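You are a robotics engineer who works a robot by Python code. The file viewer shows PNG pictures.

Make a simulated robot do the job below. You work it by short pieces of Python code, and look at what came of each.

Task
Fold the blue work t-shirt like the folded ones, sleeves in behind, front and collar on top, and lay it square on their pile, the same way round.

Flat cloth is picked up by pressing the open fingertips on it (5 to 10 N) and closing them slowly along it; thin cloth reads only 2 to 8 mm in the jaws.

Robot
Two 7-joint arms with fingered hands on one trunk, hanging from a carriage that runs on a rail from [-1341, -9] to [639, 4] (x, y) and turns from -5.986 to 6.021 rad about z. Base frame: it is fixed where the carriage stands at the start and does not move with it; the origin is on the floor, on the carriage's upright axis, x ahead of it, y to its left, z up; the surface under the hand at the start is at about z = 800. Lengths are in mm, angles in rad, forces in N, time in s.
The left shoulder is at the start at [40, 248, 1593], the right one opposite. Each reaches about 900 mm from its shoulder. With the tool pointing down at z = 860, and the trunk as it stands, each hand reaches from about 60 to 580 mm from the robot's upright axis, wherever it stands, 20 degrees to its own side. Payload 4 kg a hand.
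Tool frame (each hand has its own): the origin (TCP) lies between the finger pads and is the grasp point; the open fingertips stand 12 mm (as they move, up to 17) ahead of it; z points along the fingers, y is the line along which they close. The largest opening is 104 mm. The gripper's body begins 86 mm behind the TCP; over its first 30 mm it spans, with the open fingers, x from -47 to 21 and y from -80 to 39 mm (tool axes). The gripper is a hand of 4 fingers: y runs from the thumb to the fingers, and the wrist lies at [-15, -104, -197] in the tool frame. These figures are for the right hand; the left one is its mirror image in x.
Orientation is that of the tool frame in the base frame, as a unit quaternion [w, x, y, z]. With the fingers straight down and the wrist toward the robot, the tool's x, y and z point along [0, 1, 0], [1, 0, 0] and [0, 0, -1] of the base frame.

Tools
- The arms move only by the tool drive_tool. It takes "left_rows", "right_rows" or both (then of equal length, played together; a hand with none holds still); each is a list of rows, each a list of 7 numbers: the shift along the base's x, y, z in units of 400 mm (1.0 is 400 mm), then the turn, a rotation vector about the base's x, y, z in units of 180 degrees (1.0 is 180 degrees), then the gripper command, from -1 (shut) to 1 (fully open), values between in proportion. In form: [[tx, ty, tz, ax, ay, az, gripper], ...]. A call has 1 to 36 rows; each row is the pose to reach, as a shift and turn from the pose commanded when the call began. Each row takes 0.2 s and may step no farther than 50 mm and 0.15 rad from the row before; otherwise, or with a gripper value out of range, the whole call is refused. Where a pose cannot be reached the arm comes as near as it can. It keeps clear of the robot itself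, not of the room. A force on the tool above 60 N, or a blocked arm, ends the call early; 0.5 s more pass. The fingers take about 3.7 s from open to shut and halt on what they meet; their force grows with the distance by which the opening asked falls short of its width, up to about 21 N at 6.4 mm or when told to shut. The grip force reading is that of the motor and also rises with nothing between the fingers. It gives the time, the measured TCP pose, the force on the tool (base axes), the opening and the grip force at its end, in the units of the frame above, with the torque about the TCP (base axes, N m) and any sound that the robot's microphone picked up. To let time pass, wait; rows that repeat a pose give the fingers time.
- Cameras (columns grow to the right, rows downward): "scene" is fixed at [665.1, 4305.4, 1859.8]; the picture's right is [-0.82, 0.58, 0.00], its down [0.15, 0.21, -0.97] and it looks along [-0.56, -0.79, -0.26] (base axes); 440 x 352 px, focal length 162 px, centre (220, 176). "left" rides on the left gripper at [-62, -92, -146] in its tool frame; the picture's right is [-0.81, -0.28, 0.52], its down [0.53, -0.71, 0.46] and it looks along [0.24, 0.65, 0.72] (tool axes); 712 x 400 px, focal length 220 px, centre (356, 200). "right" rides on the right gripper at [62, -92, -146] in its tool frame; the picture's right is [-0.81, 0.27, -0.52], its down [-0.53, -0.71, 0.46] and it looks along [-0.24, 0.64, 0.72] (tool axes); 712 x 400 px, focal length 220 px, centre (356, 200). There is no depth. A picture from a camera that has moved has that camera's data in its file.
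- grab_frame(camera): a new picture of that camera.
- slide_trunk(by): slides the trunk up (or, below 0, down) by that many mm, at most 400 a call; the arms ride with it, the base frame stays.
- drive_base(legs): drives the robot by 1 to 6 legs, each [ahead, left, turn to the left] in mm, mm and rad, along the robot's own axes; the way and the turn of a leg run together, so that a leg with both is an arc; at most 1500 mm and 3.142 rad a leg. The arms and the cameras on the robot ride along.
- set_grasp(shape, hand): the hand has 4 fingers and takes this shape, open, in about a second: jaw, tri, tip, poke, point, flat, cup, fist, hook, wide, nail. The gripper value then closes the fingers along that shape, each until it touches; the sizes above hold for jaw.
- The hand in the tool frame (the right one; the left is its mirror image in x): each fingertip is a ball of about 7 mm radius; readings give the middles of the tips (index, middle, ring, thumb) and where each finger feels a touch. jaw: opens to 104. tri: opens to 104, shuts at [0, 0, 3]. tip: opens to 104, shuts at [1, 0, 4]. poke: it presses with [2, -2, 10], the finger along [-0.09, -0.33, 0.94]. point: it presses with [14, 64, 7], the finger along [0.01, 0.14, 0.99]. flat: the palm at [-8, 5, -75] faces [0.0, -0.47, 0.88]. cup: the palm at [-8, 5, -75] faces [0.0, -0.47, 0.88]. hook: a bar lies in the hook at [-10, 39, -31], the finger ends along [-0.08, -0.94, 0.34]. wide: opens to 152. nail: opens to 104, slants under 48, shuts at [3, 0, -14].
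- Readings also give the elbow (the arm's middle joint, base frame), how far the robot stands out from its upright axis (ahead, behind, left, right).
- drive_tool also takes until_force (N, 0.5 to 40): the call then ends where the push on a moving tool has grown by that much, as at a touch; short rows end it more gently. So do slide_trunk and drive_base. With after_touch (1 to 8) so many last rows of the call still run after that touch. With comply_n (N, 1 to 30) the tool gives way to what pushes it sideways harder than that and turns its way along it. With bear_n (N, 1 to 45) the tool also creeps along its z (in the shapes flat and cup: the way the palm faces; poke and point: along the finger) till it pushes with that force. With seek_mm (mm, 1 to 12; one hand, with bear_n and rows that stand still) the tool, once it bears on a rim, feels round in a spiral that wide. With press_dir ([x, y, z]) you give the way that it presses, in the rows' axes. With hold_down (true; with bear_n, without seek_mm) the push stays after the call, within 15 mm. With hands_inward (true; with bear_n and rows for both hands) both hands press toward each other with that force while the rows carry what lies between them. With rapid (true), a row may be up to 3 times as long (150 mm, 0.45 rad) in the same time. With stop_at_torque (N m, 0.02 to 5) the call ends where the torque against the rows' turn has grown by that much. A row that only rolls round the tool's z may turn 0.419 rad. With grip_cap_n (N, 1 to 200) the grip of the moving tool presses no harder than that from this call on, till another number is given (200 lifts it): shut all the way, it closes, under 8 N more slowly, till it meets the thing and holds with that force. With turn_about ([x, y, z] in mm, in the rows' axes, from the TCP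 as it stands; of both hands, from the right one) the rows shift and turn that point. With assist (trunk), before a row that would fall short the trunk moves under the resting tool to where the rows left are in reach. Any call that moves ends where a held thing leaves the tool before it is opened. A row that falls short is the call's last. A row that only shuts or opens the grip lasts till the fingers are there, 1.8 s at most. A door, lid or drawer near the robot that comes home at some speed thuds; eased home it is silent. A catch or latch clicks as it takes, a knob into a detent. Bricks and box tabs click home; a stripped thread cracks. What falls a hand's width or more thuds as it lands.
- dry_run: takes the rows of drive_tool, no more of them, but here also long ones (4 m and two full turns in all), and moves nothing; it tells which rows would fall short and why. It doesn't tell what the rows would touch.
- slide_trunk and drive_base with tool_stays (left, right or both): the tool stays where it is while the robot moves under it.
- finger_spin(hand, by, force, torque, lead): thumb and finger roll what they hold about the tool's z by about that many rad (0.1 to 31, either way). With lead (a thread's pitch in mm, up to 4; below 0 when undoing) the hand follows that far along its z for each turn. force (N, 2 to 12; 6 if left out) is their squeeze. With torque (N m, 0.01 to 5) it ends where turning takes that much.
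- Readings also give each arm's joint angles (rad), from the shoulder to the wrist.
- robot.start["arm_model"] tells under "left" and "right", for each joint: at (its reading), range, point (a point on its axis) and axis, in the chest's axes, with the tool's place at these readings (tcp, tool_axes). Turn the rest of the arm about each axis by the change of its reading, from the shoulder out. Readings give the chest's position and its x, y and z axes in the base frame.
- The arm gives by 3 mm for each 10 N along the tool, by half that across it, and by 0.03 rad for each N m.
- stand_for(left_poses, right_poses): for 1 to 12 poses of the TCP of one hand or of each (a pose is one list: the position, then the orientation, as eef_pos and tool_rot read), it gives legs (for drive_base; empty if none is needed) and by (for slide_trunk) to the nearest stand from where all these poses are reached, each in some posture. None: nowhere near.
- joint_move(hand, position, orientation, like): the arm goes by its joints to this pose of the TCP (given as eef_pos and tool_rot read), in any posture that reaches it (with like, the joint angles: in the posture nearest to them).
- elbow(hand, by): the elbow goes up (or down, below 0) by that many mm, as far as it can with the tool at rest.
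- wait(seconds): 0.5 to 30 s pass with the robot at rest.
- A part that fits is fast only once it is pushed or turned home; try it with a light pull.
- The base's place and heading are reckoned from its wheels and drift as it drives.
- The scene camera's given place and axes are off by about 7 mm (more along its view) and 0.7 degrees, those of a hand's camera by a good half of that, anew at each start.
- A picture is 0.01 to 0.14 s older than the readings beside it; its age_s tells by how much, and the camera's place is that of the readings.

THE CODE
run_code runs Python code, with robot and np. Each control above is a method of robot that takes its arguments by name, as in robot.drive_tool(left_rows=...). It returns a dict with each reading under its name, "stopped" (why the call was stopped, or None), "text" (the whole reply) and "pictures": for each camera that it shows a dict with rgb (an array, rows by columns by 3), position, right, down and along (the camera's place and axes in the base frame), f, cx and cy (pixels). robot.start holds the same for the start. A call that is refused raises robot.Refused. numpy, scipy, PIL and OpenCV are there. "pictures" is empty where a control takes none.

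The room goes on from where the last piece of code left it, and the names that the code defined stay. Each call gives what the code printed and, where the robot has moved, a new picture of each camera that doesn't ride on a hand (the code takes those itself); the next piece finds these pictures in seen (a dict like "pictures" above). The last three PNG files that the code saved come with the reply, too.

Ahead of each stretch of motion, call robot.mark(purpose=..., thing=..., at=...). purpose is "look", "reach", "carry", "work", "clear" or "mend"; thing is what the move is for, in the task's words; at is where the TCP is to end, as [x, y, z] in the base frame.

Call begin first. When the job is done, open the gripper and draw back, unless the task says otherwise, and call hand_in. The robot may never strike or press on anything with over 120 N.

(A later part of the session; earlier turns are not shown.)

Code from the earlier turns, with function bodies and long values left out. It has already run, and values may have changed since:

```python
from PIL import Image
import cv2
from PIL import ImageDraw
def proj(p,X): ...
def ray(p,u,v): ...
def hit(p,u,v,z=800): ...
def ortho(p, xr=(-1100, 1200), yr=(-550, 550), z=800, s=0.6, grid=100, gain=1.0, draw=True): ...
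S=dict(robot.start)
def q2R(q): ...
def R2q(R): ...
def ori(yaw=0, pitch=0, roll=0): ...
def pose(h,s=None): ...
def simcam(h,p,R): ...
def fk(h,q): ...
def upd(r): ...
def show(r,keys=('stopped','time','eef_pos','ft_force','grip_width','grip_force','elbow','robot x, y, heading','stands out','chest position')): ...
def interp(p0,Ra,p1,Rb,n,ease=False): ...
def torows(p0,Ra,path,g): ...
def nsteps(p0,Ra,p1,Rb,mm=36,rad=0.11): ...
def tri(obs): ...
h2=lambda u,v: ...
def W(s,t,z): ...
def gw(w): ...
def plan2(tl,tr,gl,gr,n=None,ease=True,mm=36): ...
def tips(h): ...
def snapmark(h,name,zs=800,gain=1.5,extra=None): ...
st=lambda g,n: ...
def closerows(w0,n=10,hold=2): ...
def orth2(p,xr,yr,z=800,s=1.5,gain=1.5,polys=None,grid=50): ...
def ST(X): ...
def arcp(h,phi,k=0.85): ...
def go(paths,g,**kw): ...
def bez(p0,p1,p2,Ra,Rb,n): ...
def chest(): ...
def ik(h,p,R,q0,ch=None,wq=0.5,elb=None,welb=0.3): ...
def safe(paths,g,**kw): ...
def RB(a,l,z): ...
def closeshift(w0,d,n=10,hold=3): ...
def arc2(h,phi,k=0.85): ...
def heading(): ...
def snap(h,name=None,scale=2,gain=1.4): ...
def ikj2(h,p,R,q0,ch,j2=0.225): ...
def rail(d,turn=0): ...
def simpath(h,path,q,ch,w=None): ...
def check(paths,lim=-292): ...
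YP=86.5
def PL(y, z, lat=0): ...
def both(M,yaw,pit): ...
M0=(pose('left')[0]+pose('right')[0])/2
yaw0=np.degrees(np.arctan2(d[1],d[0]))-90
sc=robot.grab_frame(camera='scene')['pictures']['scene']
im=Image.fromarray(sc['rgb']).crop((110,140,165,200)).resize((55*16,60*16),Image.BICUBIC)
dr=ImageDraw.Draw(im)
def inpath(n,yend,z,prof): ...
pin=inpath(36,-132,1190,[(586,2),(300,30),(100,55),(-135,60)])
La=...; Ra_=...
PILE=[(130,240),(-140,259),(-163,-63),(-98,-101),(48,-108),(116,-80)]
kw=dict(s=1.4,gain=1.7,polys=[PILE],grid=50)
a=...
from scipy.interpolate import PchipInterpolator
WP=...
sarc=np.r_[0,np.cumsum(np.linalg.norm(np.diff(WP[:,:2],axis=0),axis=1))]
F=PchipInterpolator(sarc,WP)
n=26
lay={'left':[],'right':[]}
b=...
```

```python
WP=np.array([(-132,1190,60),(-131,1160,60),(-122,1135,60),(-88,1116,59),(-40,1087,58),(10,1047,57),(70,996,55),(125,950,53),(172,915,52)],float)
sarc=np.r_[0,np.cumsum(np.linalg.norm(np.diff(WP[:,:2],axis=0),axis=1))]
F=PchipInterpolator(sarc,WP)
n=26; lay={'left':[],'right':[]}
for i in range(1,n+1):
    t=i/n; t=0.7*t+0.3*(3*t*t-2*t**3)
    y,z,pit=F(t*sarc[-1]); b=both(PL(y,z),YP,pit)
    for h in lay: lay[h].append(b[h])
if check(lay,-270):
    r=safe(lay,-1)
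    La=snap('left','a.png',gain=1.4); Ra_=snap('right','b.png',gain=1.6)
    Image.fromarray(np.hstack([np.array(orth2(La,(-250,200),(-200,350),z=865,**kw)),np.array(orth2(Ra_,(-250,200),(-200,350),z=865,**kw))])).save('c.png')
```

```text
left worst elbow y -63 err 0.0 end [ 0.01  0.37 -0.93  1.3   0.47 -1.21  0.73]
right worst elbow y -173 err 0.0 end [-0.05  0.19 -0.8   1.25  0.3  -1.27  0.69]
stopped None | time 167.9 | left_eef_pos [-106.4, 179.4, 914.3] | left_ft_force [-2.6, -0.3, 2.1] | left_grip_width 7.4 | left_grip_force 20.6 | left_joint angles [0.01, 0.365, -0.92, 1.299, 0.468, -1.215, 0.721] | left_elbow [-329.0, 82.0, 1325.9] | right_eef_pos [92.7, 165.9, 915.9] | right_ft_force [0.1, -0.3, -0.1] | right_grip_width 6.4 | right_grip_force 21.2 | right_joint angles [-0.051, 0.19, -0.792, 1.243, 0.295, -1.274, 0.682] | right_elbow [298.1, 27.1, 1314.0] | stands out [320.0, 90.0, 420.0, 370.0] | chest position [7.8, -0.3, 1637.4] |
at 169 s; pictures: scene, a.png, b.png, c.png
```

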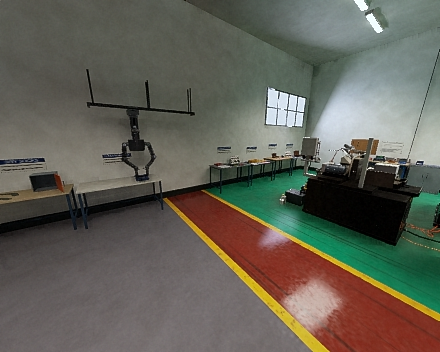

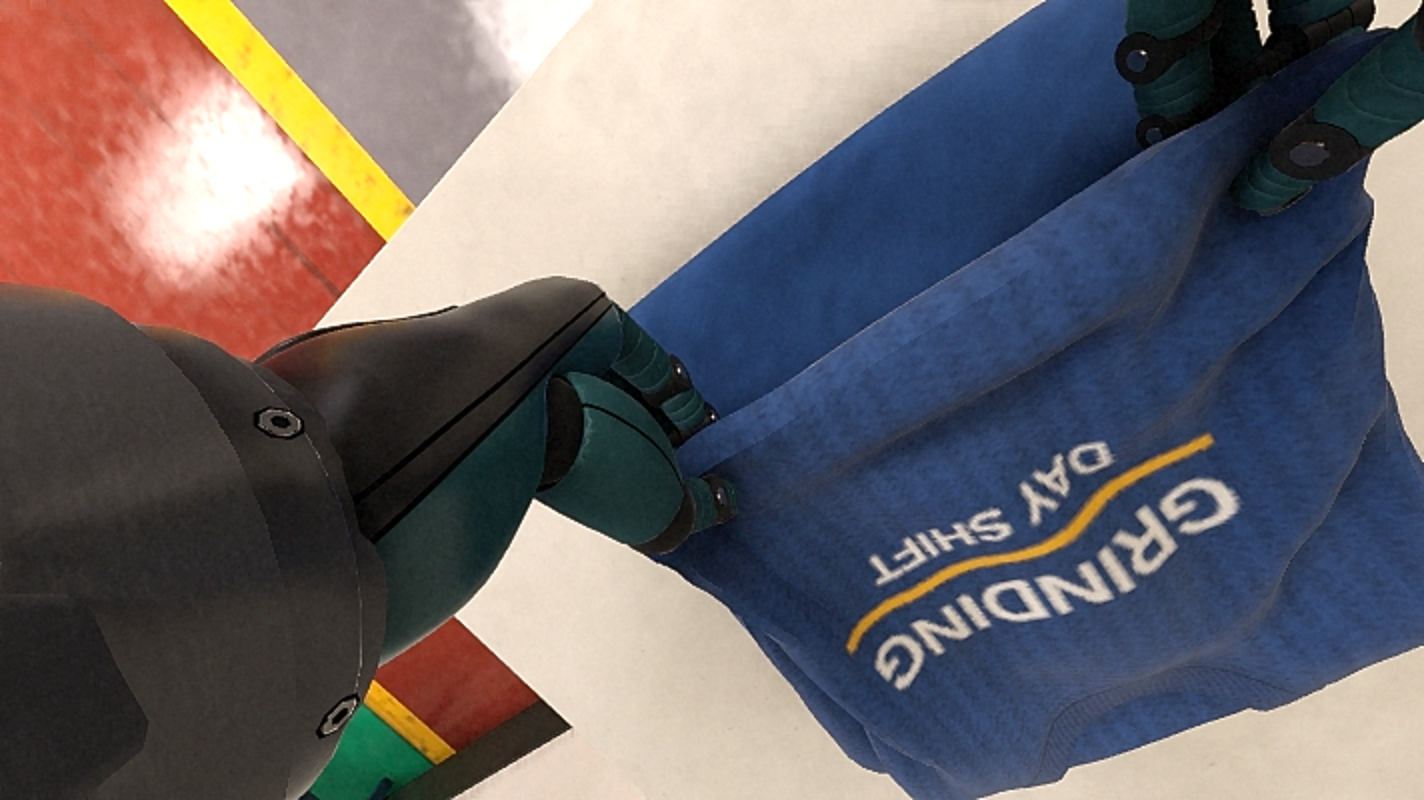

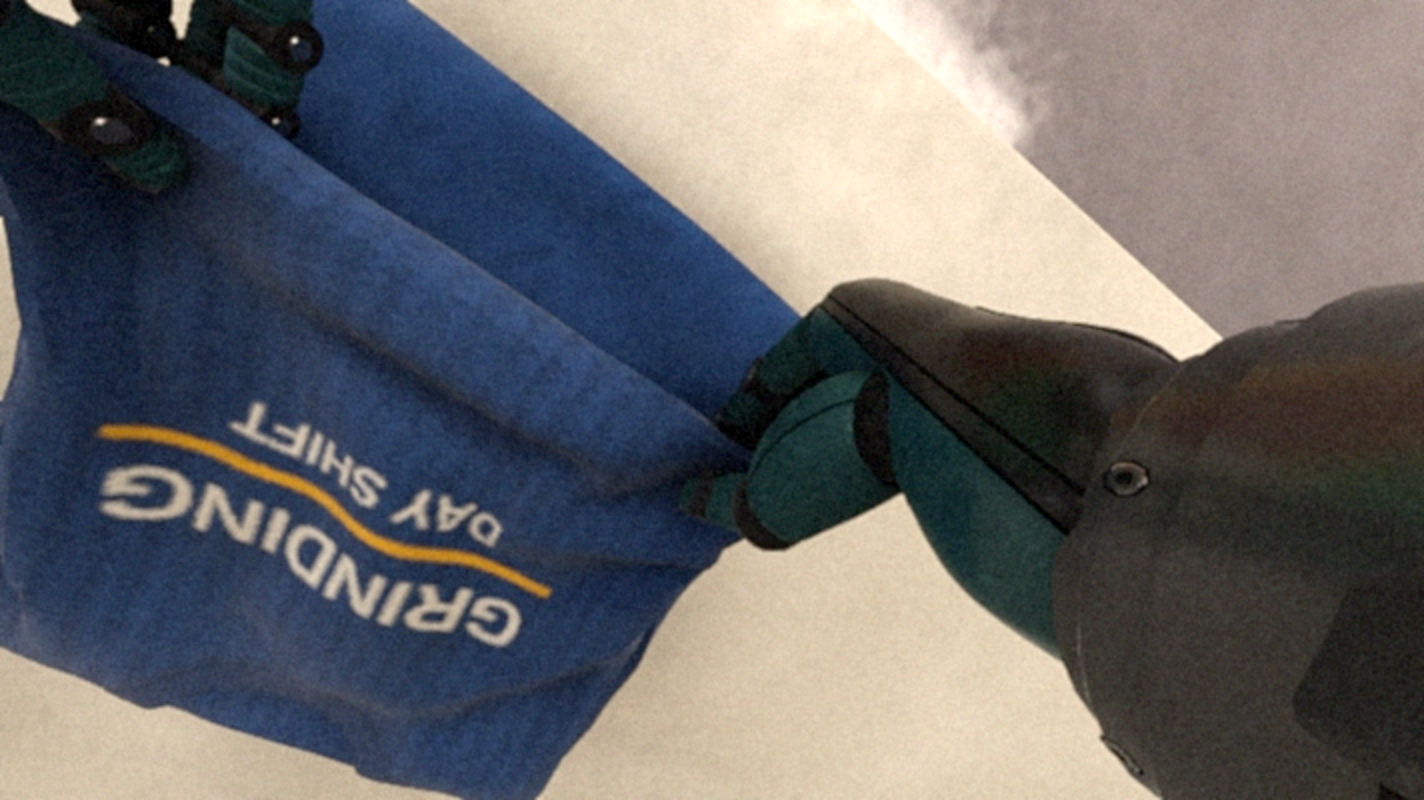

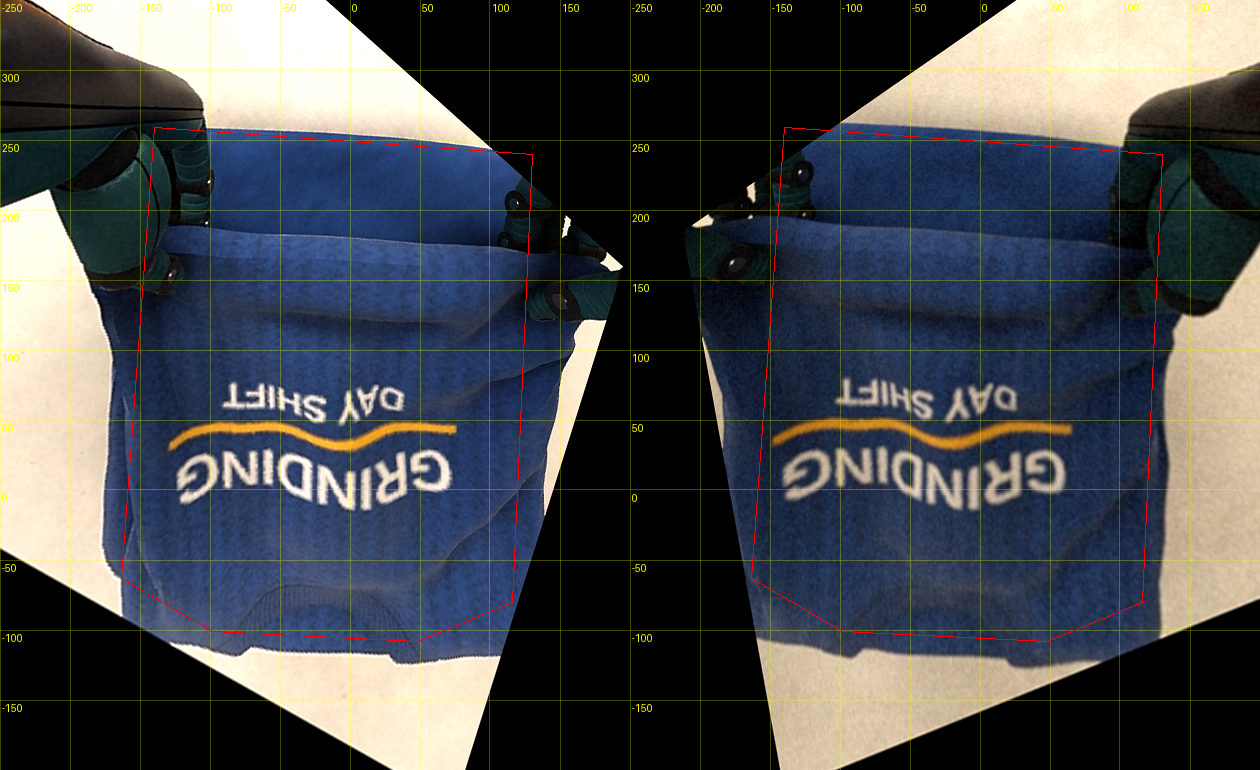

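```python
lay={'left':[],'right':[]}
for y,z in[(178,912),(188,907),(199,901),(210,894),(220,888),(228,882),(233,878),(234,877)]:
    b=both(PL(y,z),YP,52)
    for h in lay: lay[h].append(b[h])
r=safe(lay,-1)
La=snap('left','a.png',gain=1.4); Ra_=snap('right','b.png',gain=1.6)
Image.fromarray(np.hstack([np.array(orth2(La,(-250,200),(-200,350),z=868,**kw)),np.array(orth2(Ra_,(-250,200),(-200,350),z=868,**kw))])).save('c.png')
```

```text
stopped None | time 170.6 | left_eef_pos [-102.5, 239.9, 876.8] | left_ft_force [-2.5, -0.9, 7.0] | left_grip_width 7.0 | left_grip_force 20.7 | left_joint angles [0.18, 0.201, -0.897, 0.908, 0.524, -1.108, 0.565] | left_elbow [-273.9, 134.0, 1322.8] | right_eef_pos [95.0, 228.0, 878.3] | right_ft_force [-0.1, -1.1, 1.1] | right_grip_width 6.4 | right_grip_force 20.8 | right_joint angles [0.154, 0.045, -0.763, 0.831, 0.347, -1.129, 0.548] | right_elbow [256.0, 97.0, 1320.0] | stands out [380.0, 90.0, 370.0, 320.0] | chest position [7.7, -0.2, 1637.4] |
at 172 s; pictures: scene, a.png, b.png, c.png
```

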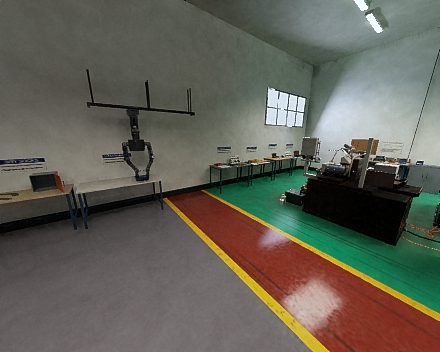

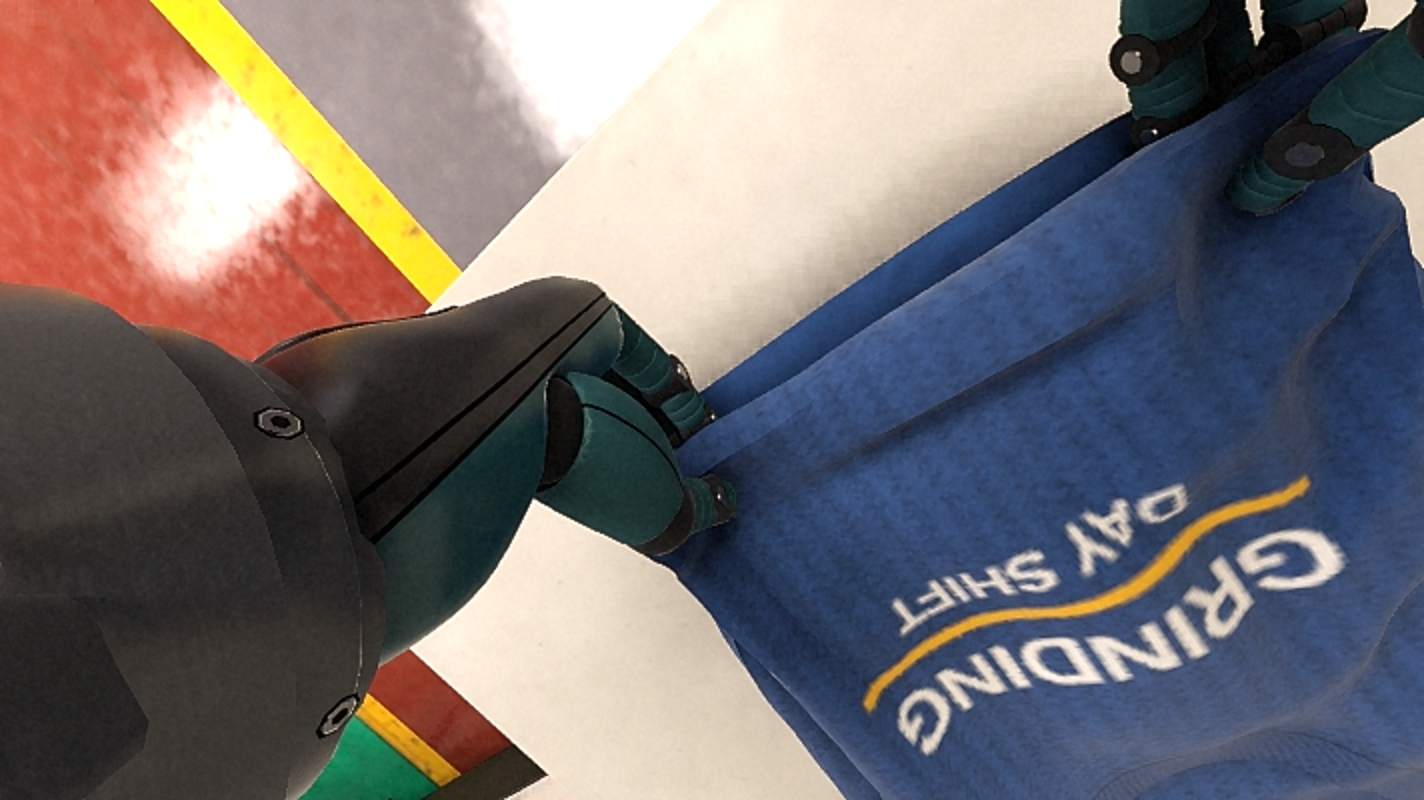

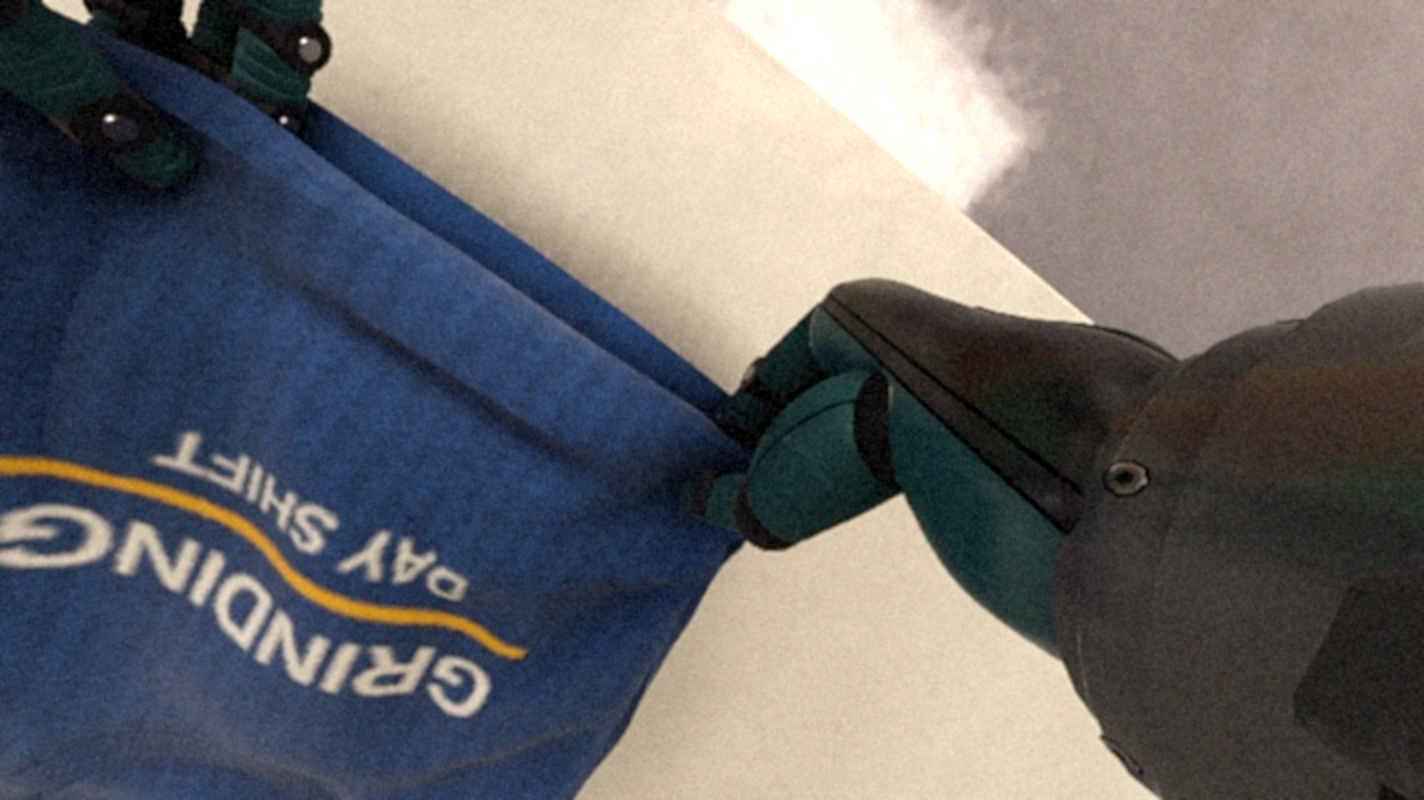

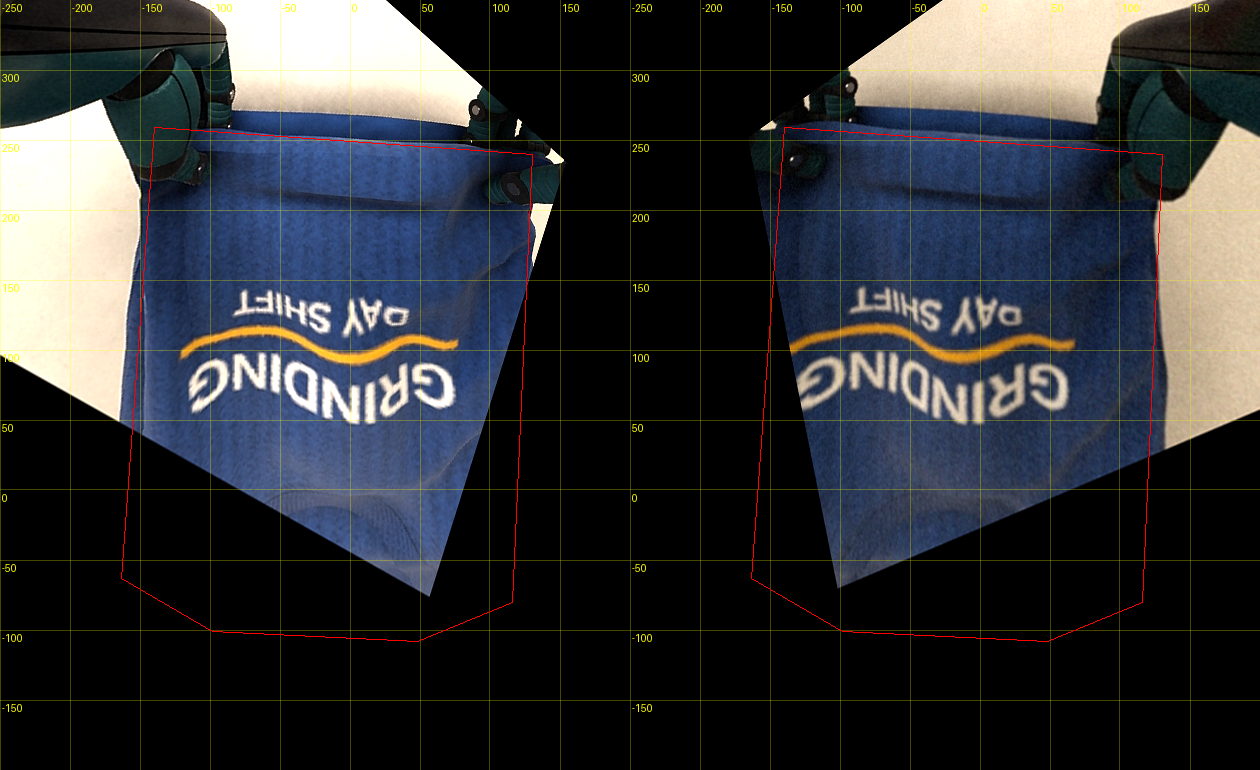

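```python
robot.mark(purpose='clear',thing='folded t-shirt on the pile',at=both(PL(300,1060),YP,52)['left'][0].tolist())
seq=[(233,879.5,11),(232,882,16),(230,884,21),(229,886,26),(228,888,31),(227,889.5,34),(229,890,34),(238,890,34),(250,890,34),(263,891,34),(276,895,34),(287,905,36),(295,925,42),(299,952,48),(300,982,54),(298,1012,60),(293,1040,65),(288,1060,70)]
lay={'left':[],'right':[]}
for y,z,w in seq:
    b=both(PL(y,z),YP,52)
    for h in lay: lay[h].append(b[h])
if check(lay,-270):
    r=safe(lay,[gw(w) for y,z,w in seq])
    La=snap('left','a.png',gain=1.4); Ra_=snap('right','b.png',gain=1.6)
    Image.fromarray(np.hstack([np.array(orth2(La,(-250,200),(-200,350),z=868,**kw)),np.array(orth2(Ra_,(-250,200),(-200,350),z=868,**kw))])).save('c.png')
```

```text
left worst elbow y 124 err 0.0 end [ 0.18  0.43 -0.81  1.6   0.61 -1.62  0.73]
right worst elbow y 82 err 0.0 end [ 0.12  0.22 -0.7   1.54  0.41 -1.7   0.68]
stopped None | time 176.4 | left_eef_pos [-100.3, 293.8, 1057.9] | left_ft_force [-2.1, 0.2, 2.6] | left_grip_width 68.5 | left_grip_force 0.1 | left_joint angles [0.199, 0.445, -0.838, 1.597, 0.627, -1.602, 0.75] | left_elbow [-351.0, 142.0, 1345.0] | right_eef_pos [100.0, 281.4, 1061.4] | right_ft_force [0.2, -0.5, 0.1] | right_grip_width 68.2 | right_grip_force 0.1 | right_joint angles [0.122, 0.229, -0.709, 1.546, 0.415, -1.696, 0.686] | right_elbow [316.0, 83.1, 1322.0] | stands out [440.0, 90.0, 450.0, 380.0] | chest position [7.8, -0.1, 1637.5] |
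at 176 s; pictures: scene, a.png, b.png, c.png
```

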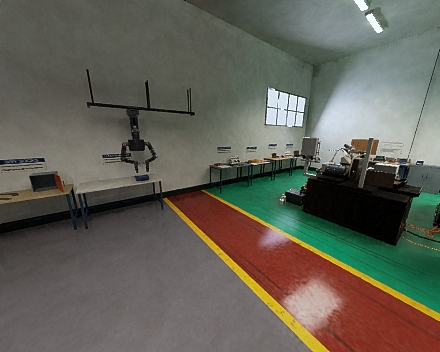

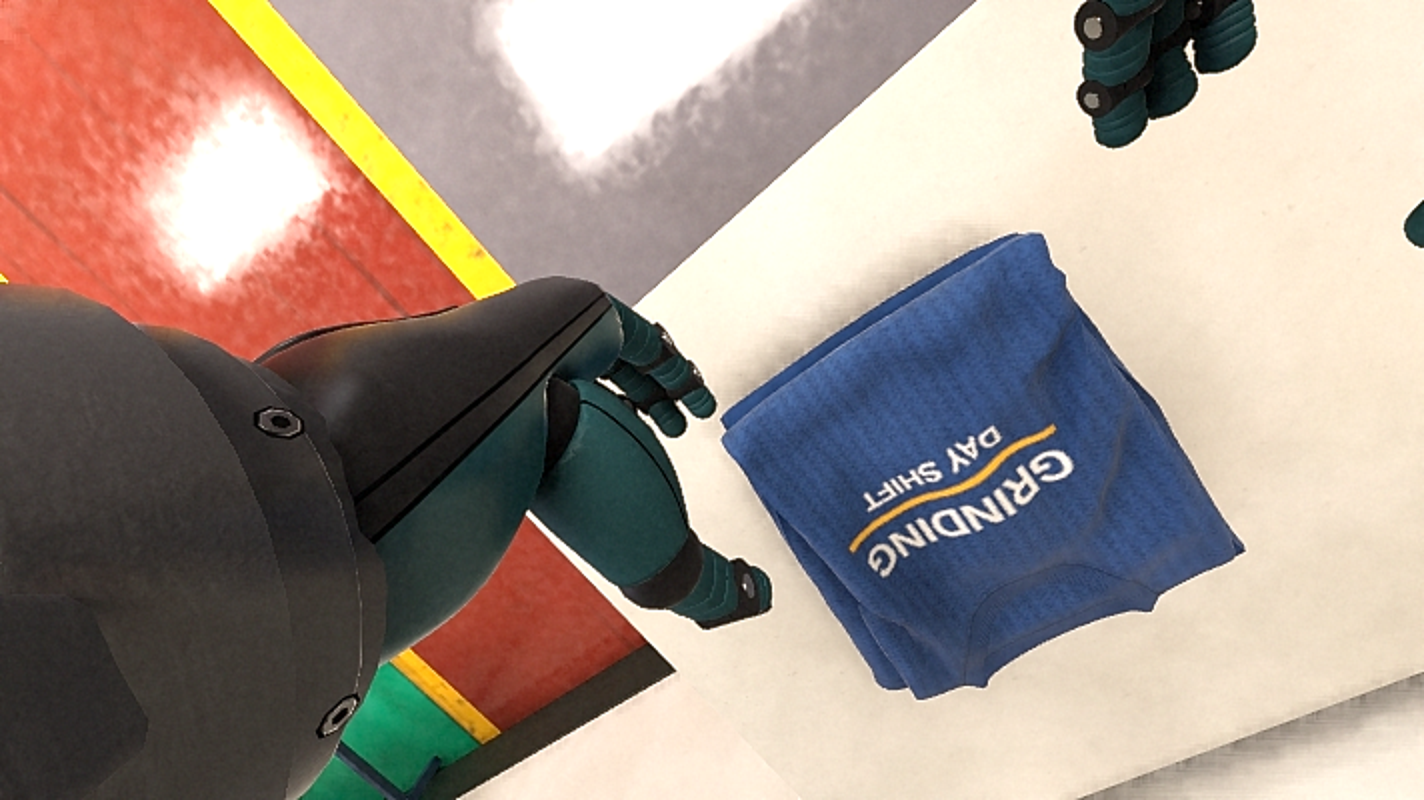

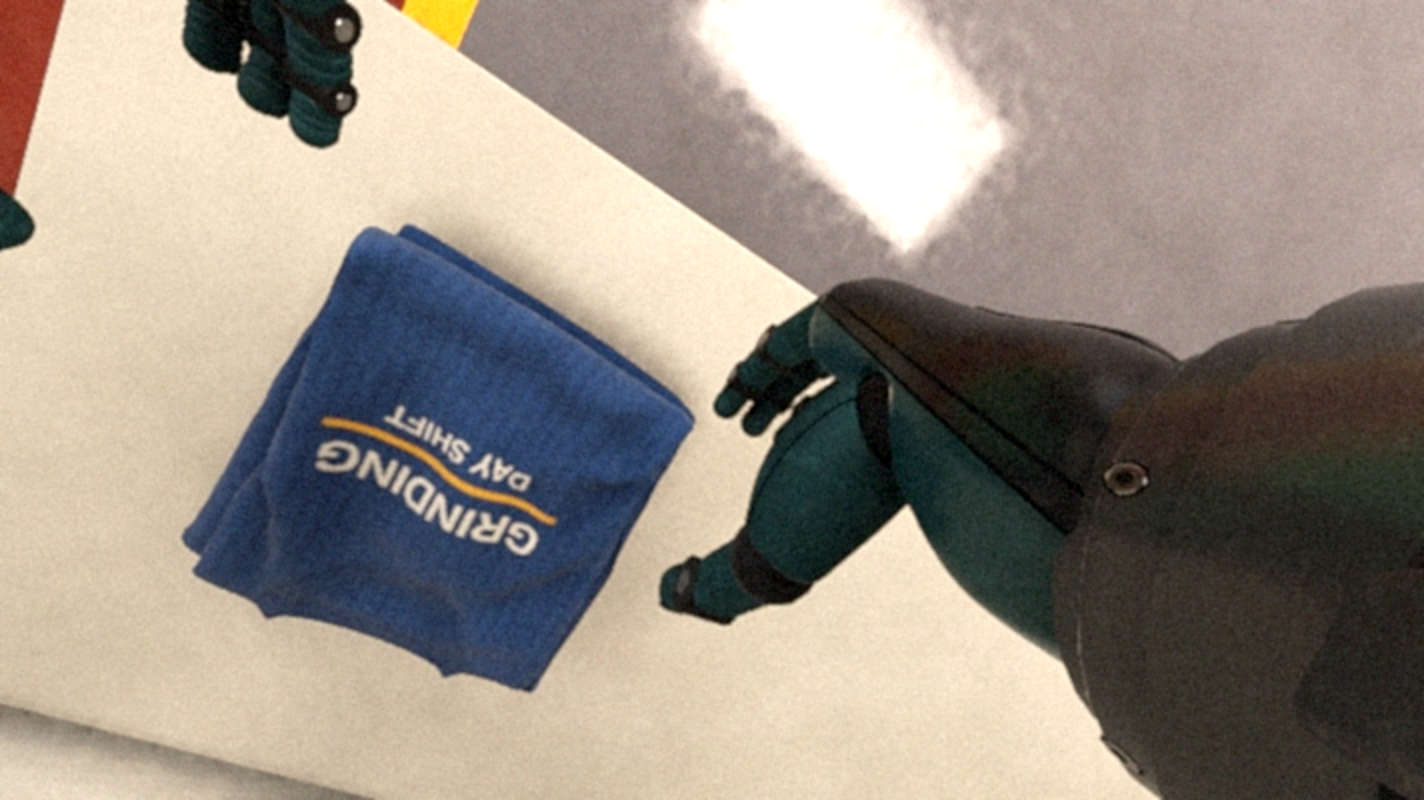

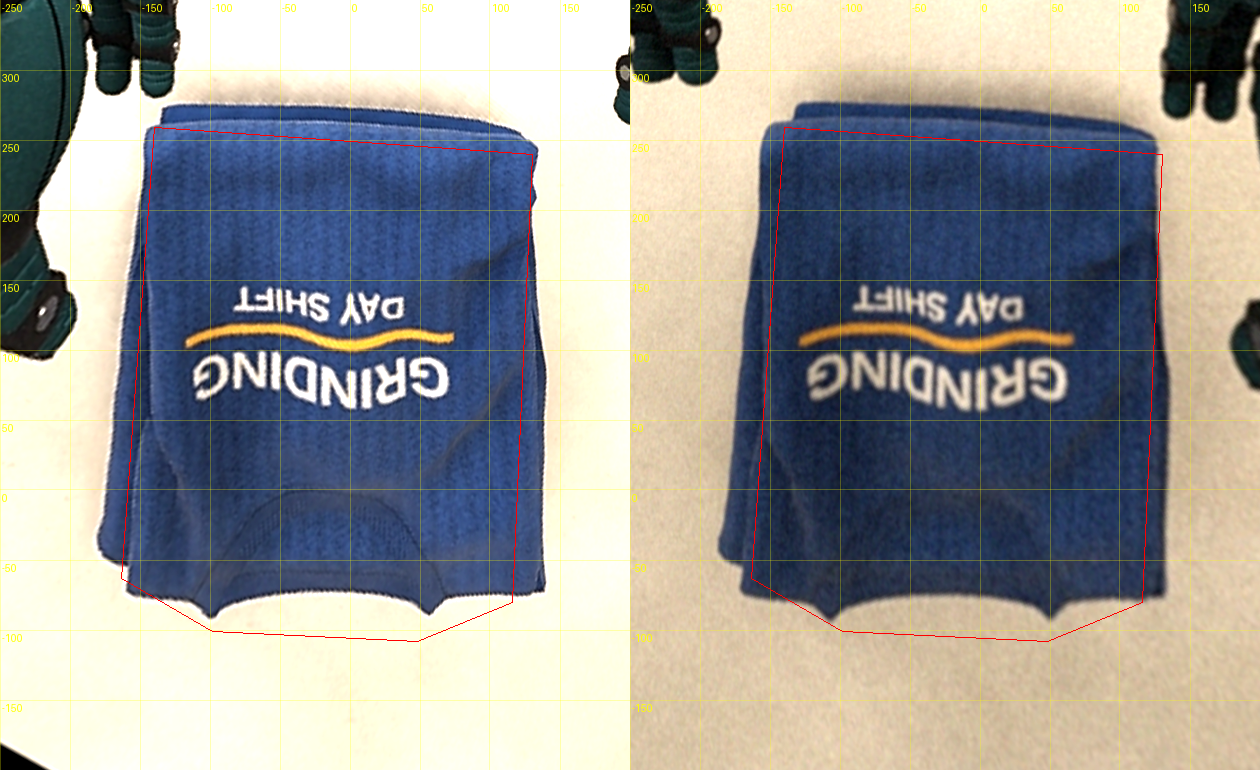

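```python
pts={}
for n,a,b in [('tip-x',(984,687),(270,617)),('tip+x',(1152,611),(445,676)),('sh-x',(918,699),(194,572)),('sh+x',(1237,553),(529,691)),('under-x',(879,687),(183,538)),('fold-x',(723,438),(366,229)),('fold+x',(1042,234),(694,423)),('pile-x',(722,417),(406,225)),('bar-x',(851,550),(323,421)),('bar+x',(1054,428),(555,521)),('D',(993,437),(521,483)),('T',(875,505),(396,415))]:
    X,e=tri([(La,h2(*a)),(Ra_,h2(*b))]); pts[n]=X; print(n,X,e)
# dense heights of the top
from scipy.ndimage import uniform_filter
zs=np.arange(840,910,2.); sc_=[]
for z in zs:
    A=np.array(ortho(La,(-200,170),(-130,290),z,1,draw=False).convert('L'),float);B=np.array(ortho(Ra_,(-200,170),(-130,290),z,1,draw=False).convert('L'),float)
    A=cv2.GaussianBlur(A,(0,0),1.5);B=cv2.GaussianBlur(B,(0,0),1.0)
    f=lambda x:uniform_filter(x,35)
    sc_.append((f(A*B)-f(A)*f(B))/np.sqrt((f(A*A)-f(A)**2+.01)*(f(B*B)-f(B)**2+.01)))
Z=zs[np.argmax(sc_,0)]; print(Z[30::30,50:340:30].astype(int))
kw['s']=2.2
Image.fromarray(np.array(orth2(La,(-250,200),(-170,320),z=855,**kw))).save('c.png')
sc=robot.grab_frame(camera='scene')['pictures']['scene']
Image.fromarray(sc['rgb']).crop((110,150,170,195)).resize((60*16,45*16),Image.BICUBIC).save('b.png')
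```

```text
tip-x [-95.  -60.1 893.1] [np.float64(0.1), np.float64(0.2)]
tip+x [ 49.7 -52.8 898.3] [np.float64(0.5), np.float64(0.5)]
sh-x [-142.2  -16.8  915. ] [np.float64(0.3), np.float64(0.4)]
sh+x [123.3 -47.4 889.7] [np.float64(1.3), np.float64(1.0)]
under-x [-177.   -27.5  881. ] [np.float64(0.9), np.float64(1.2)]
fold-x [-129.8  268.   909.4] [np.float64(0.4), np.float64(0.4)]
fold+x [115.8 257.3 907.3] [np.float64(1.5), np.float64(1.2)]
pile-x [-131.8  273.5  865.7] [np.float64(0.2), np.float64(0.3)]
bar-x [-105.   139.1  918. ] [np.float64(0.2), np.float64(0.2)]
bar+x [ 63.5 129.9 899.6] [np.float64(0.2), np.float64(0.2)]
D [ 26.2 151.1 904.6] [np.float64(0.3), np.float64(0.3)]
T [-69.4 160.3 912.5] [np.float64(1.3), np.float64(1.5)]
[[902 840 840 840 840 840 840 864 858 840]
 [904 908 842 840 840 842 900 902 898 892]
 [896 848 902 900 896 894 896 898 902 886]
 [898 908 900 900 904 904 902 906 892 886]
 [898 908 904 900 906 906 902 888 898 890]
 [898 908 906 902 908 876 902 902 906 892]
 [898 908 904 898 908 908 902 898 902 888]
 [896 874 908 902 908 862 870 900 894 886]
 [896 908 908 870 892 900 906 896 908 888]
 [908 908 904 894 908 908 898 906 844 892]
 [906 902 902 894 894 896 906 898 898 894]
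 [882 882 866 868 868 870 878 880 870 880]
 [844 858 858 850 842 846 852 858 846 846]]
at 176 s; pictures: c.png, b.png
```

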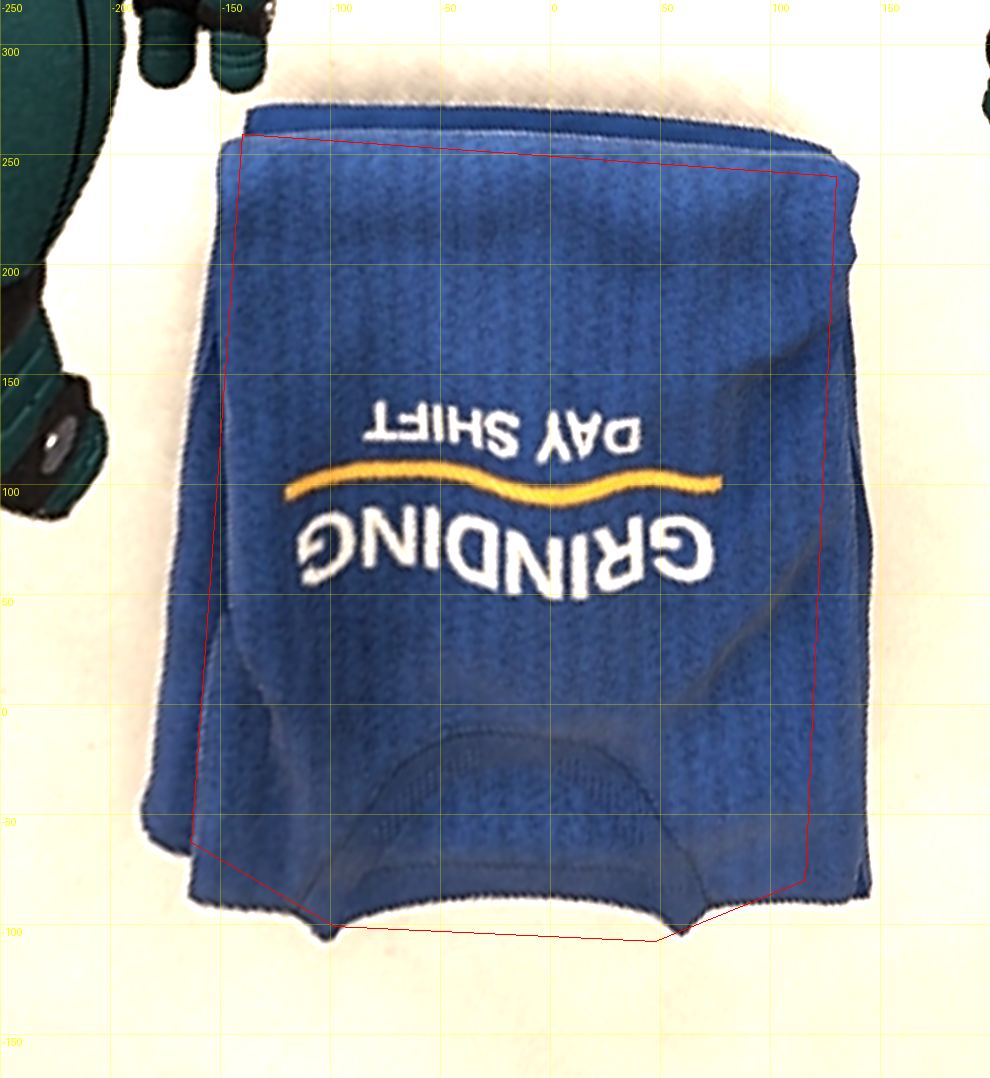

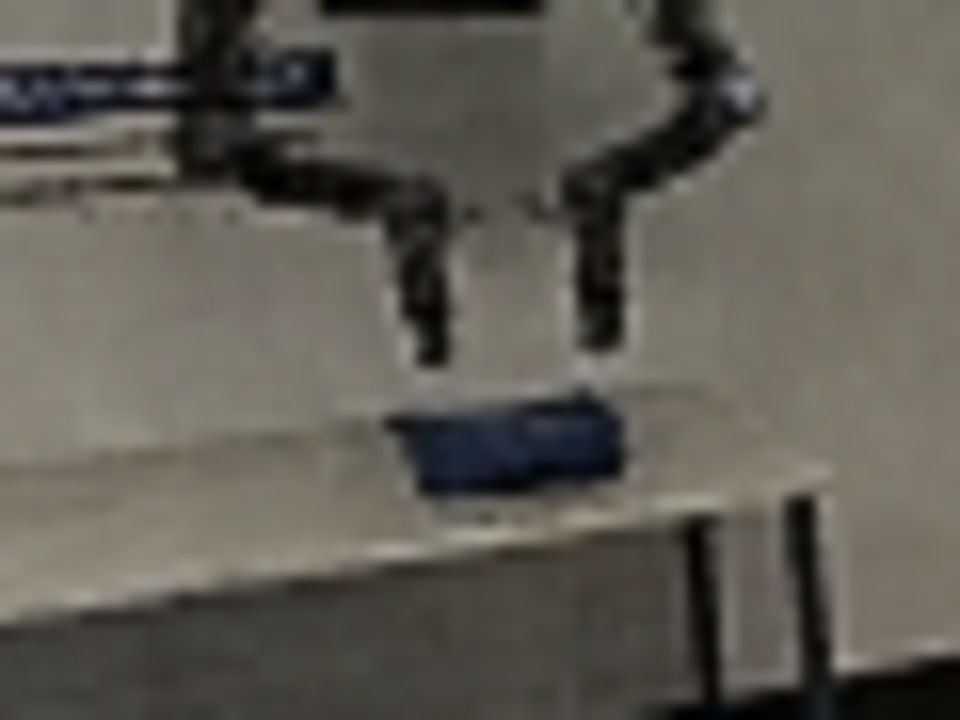

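```python
c171=simcam('left',np.array([-102.5,239.9,876.8]),ori(YP,52))
for n,a,b in[('bar-x',(868,708),(851,550)),('bar+x',(1307,484),(1054,428)),('D',(1176,497),(993,437)),('T',(908,627),(875,505)),('G',(925,752),(884,577))]:
    print(n,tri([(c171,h2(*a)),(La,h2(*b))]))
for z in(870,880):
    q={n:hit(La,*h2(*a),z)[:2] for n,a in[('tip-x',(984,687)),('tip+x',(1152,611)),('sh-x',(918,699)),('sh+x',(1237,553)),('under',(879,687)),('fold-x',(723,438)),('fold+x',(1042,234))]}
    print(z,q)
    print(cv2.minAreaRect(np.array(list(q.values()),'f4')))
print('pile',cv2.minAreaRect(np.array(PILE,'f4')), hit(La,*h2(722,417),850),hit(La,*h2(1018,233),850))
```

```text
bar-x (array([-112.4,  116.3,  884.7]), [np.float64(0.5), np.float64(0.2)])
bar+x (array([ 70. , 115. , 877.4]), [np.float64(0.4), np.float64(0.2)])
D (array([ 31.2, 138.3, 882. ]), [np.float64(1.3), np.float64(0.6)])
T (array([-74.7, 138.5, 879.6]), [np.float64(1.5), np.float64(0.7)])
G (array([-106.4,   75.5,  880.7]), [np.float64(0.8), np.float64(0.4)])
870 {'tip-x': array([-99.25, -88.42]), 'tip+x': array([ 56.89, -86.8 ]), 'sh-x': array([-158.04,  -69.67]), 'sh+x': array([132.16, -68.49]), 'under': array([-181.13,  -37.66]), 'fold-x': array([-141.82,  258.63]), 'fold+x': array([133.51, 244.53])}
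((-17.675155639648438, 79.83666229248047), (344.4250183105469, 314.4603576660156), 87.06768035888672)
880 {'tip-x': array([-97.39, -76.01]), 'tip+x': array([ 54.31, -74.43]), 'sh-x': array([-154.5,  -57.8]), 'sh+x': array([127.44, -56.64]), 'under': array([-176.93,  -26.69]), 'fold-x': array([-138.74,  261.16]), 'fold+x': array([128.75, 247.46])}
((-18.13452911376953, 87.45665740966797), (334.6122741699219, 305.5013122558594), 87.06768035888672)
pile ((-13.432052612304688, 71.57115936279297), (356.1636962890625, 279.505126953125), 85.97471618652344) [-136.22  269.79  850.  ] [130.48 249.9  850.  ]
at 176 s; pictures: none, as the robot has not moved
```

```python
robot.mark(purpose='clear',thing='folded t-shirt on the pile',at=both(PL(330,1110),YP,40)['left'][0].tolist())
b=both(PL(330,1110),YP,40)
pp={h:interp(*pose(h),*b[h],6,True) for h in b}
if check(pp,-270):
    r=safe(pp,1.0)
    La=snap('left','a.png',gain=1.3)
```

```text
left worst elbow y 143 err 0.0 end [ 0.22  0.51 -0.81  1.8   0.54 -1.61  0.82]
right worst elbow y 83 err 0.0 end [ 0.14  0.27 -0.71  1.74  0.33 -1.7   0.73]
stopped None | time 178.1 | left_eef_pos [-96.9, 336.0, 1109.2] | left_ft_force [-1.9, -0.2, 2.2] | left_grip_width 103.0 | left_grip_force 0.0 | left_joint angles [0.216, 0.501, -0.813, 1.794, 0.536, -1.614, 0.817] | left_elbow [-369.1, 147.0, 1353.9] | right_eef_pos [101.1, 324.4, 1111.6] | right_ft_force [0.0, -0.5, -0.2] | right_grip_width 98.6 | right_grip_force 0.0 | right_joint angles [0.138, 0.271, -0.703, 1.738, 0.337, -1.705, 0.733] | right_elbow [329.0, 87.0, 1326.0] | stands out [430.0, 90.0, 460.0, 390.0] | chest position [7.7, -0.2, 1637.5] |
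at 178 s; pictures: scene, a.png
```

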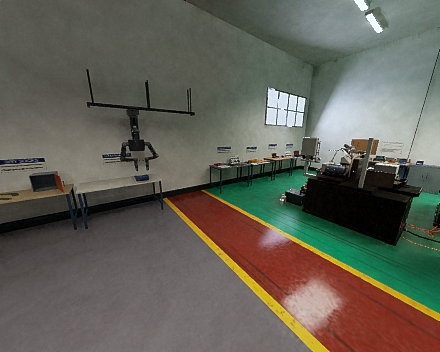

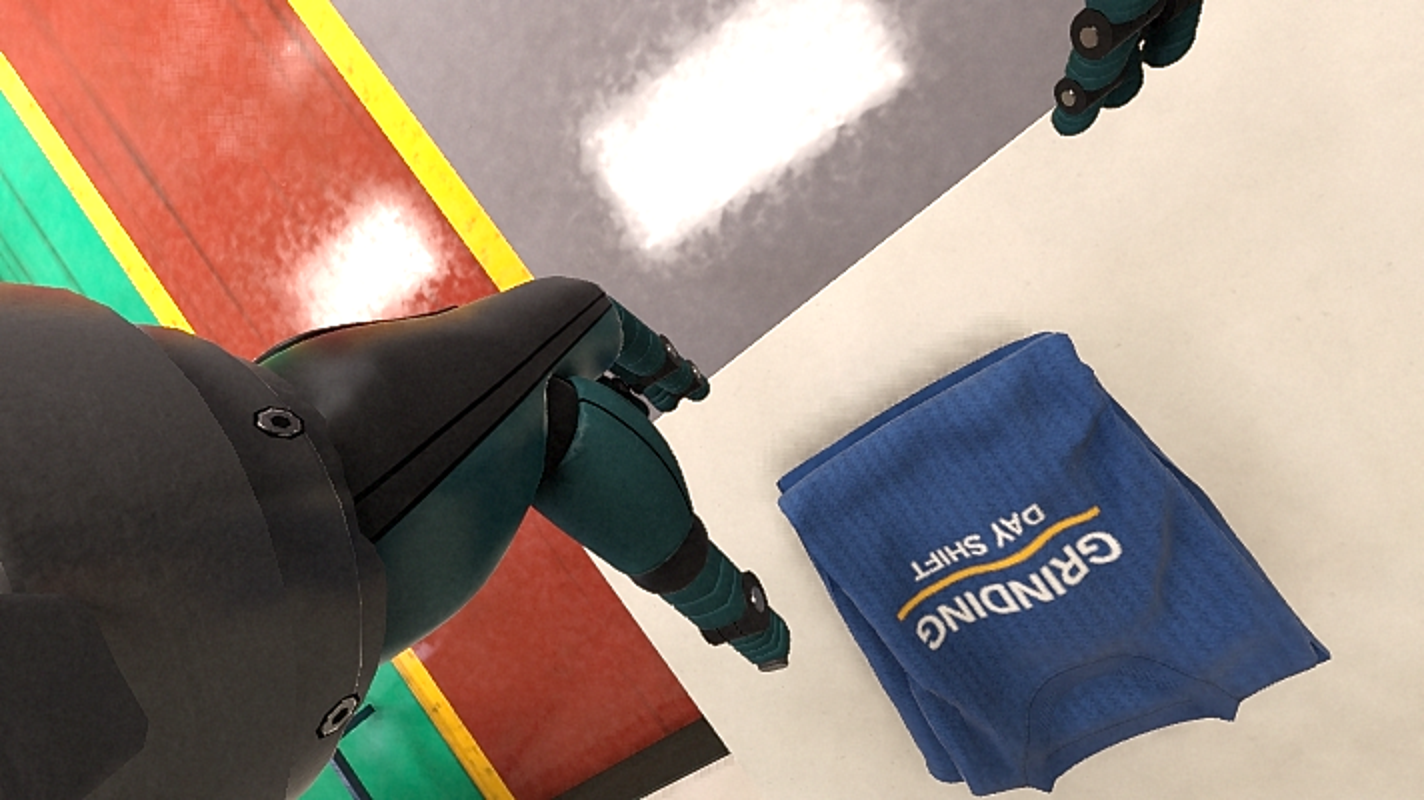

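Request:
hand_in()

```text
Handed in.
```

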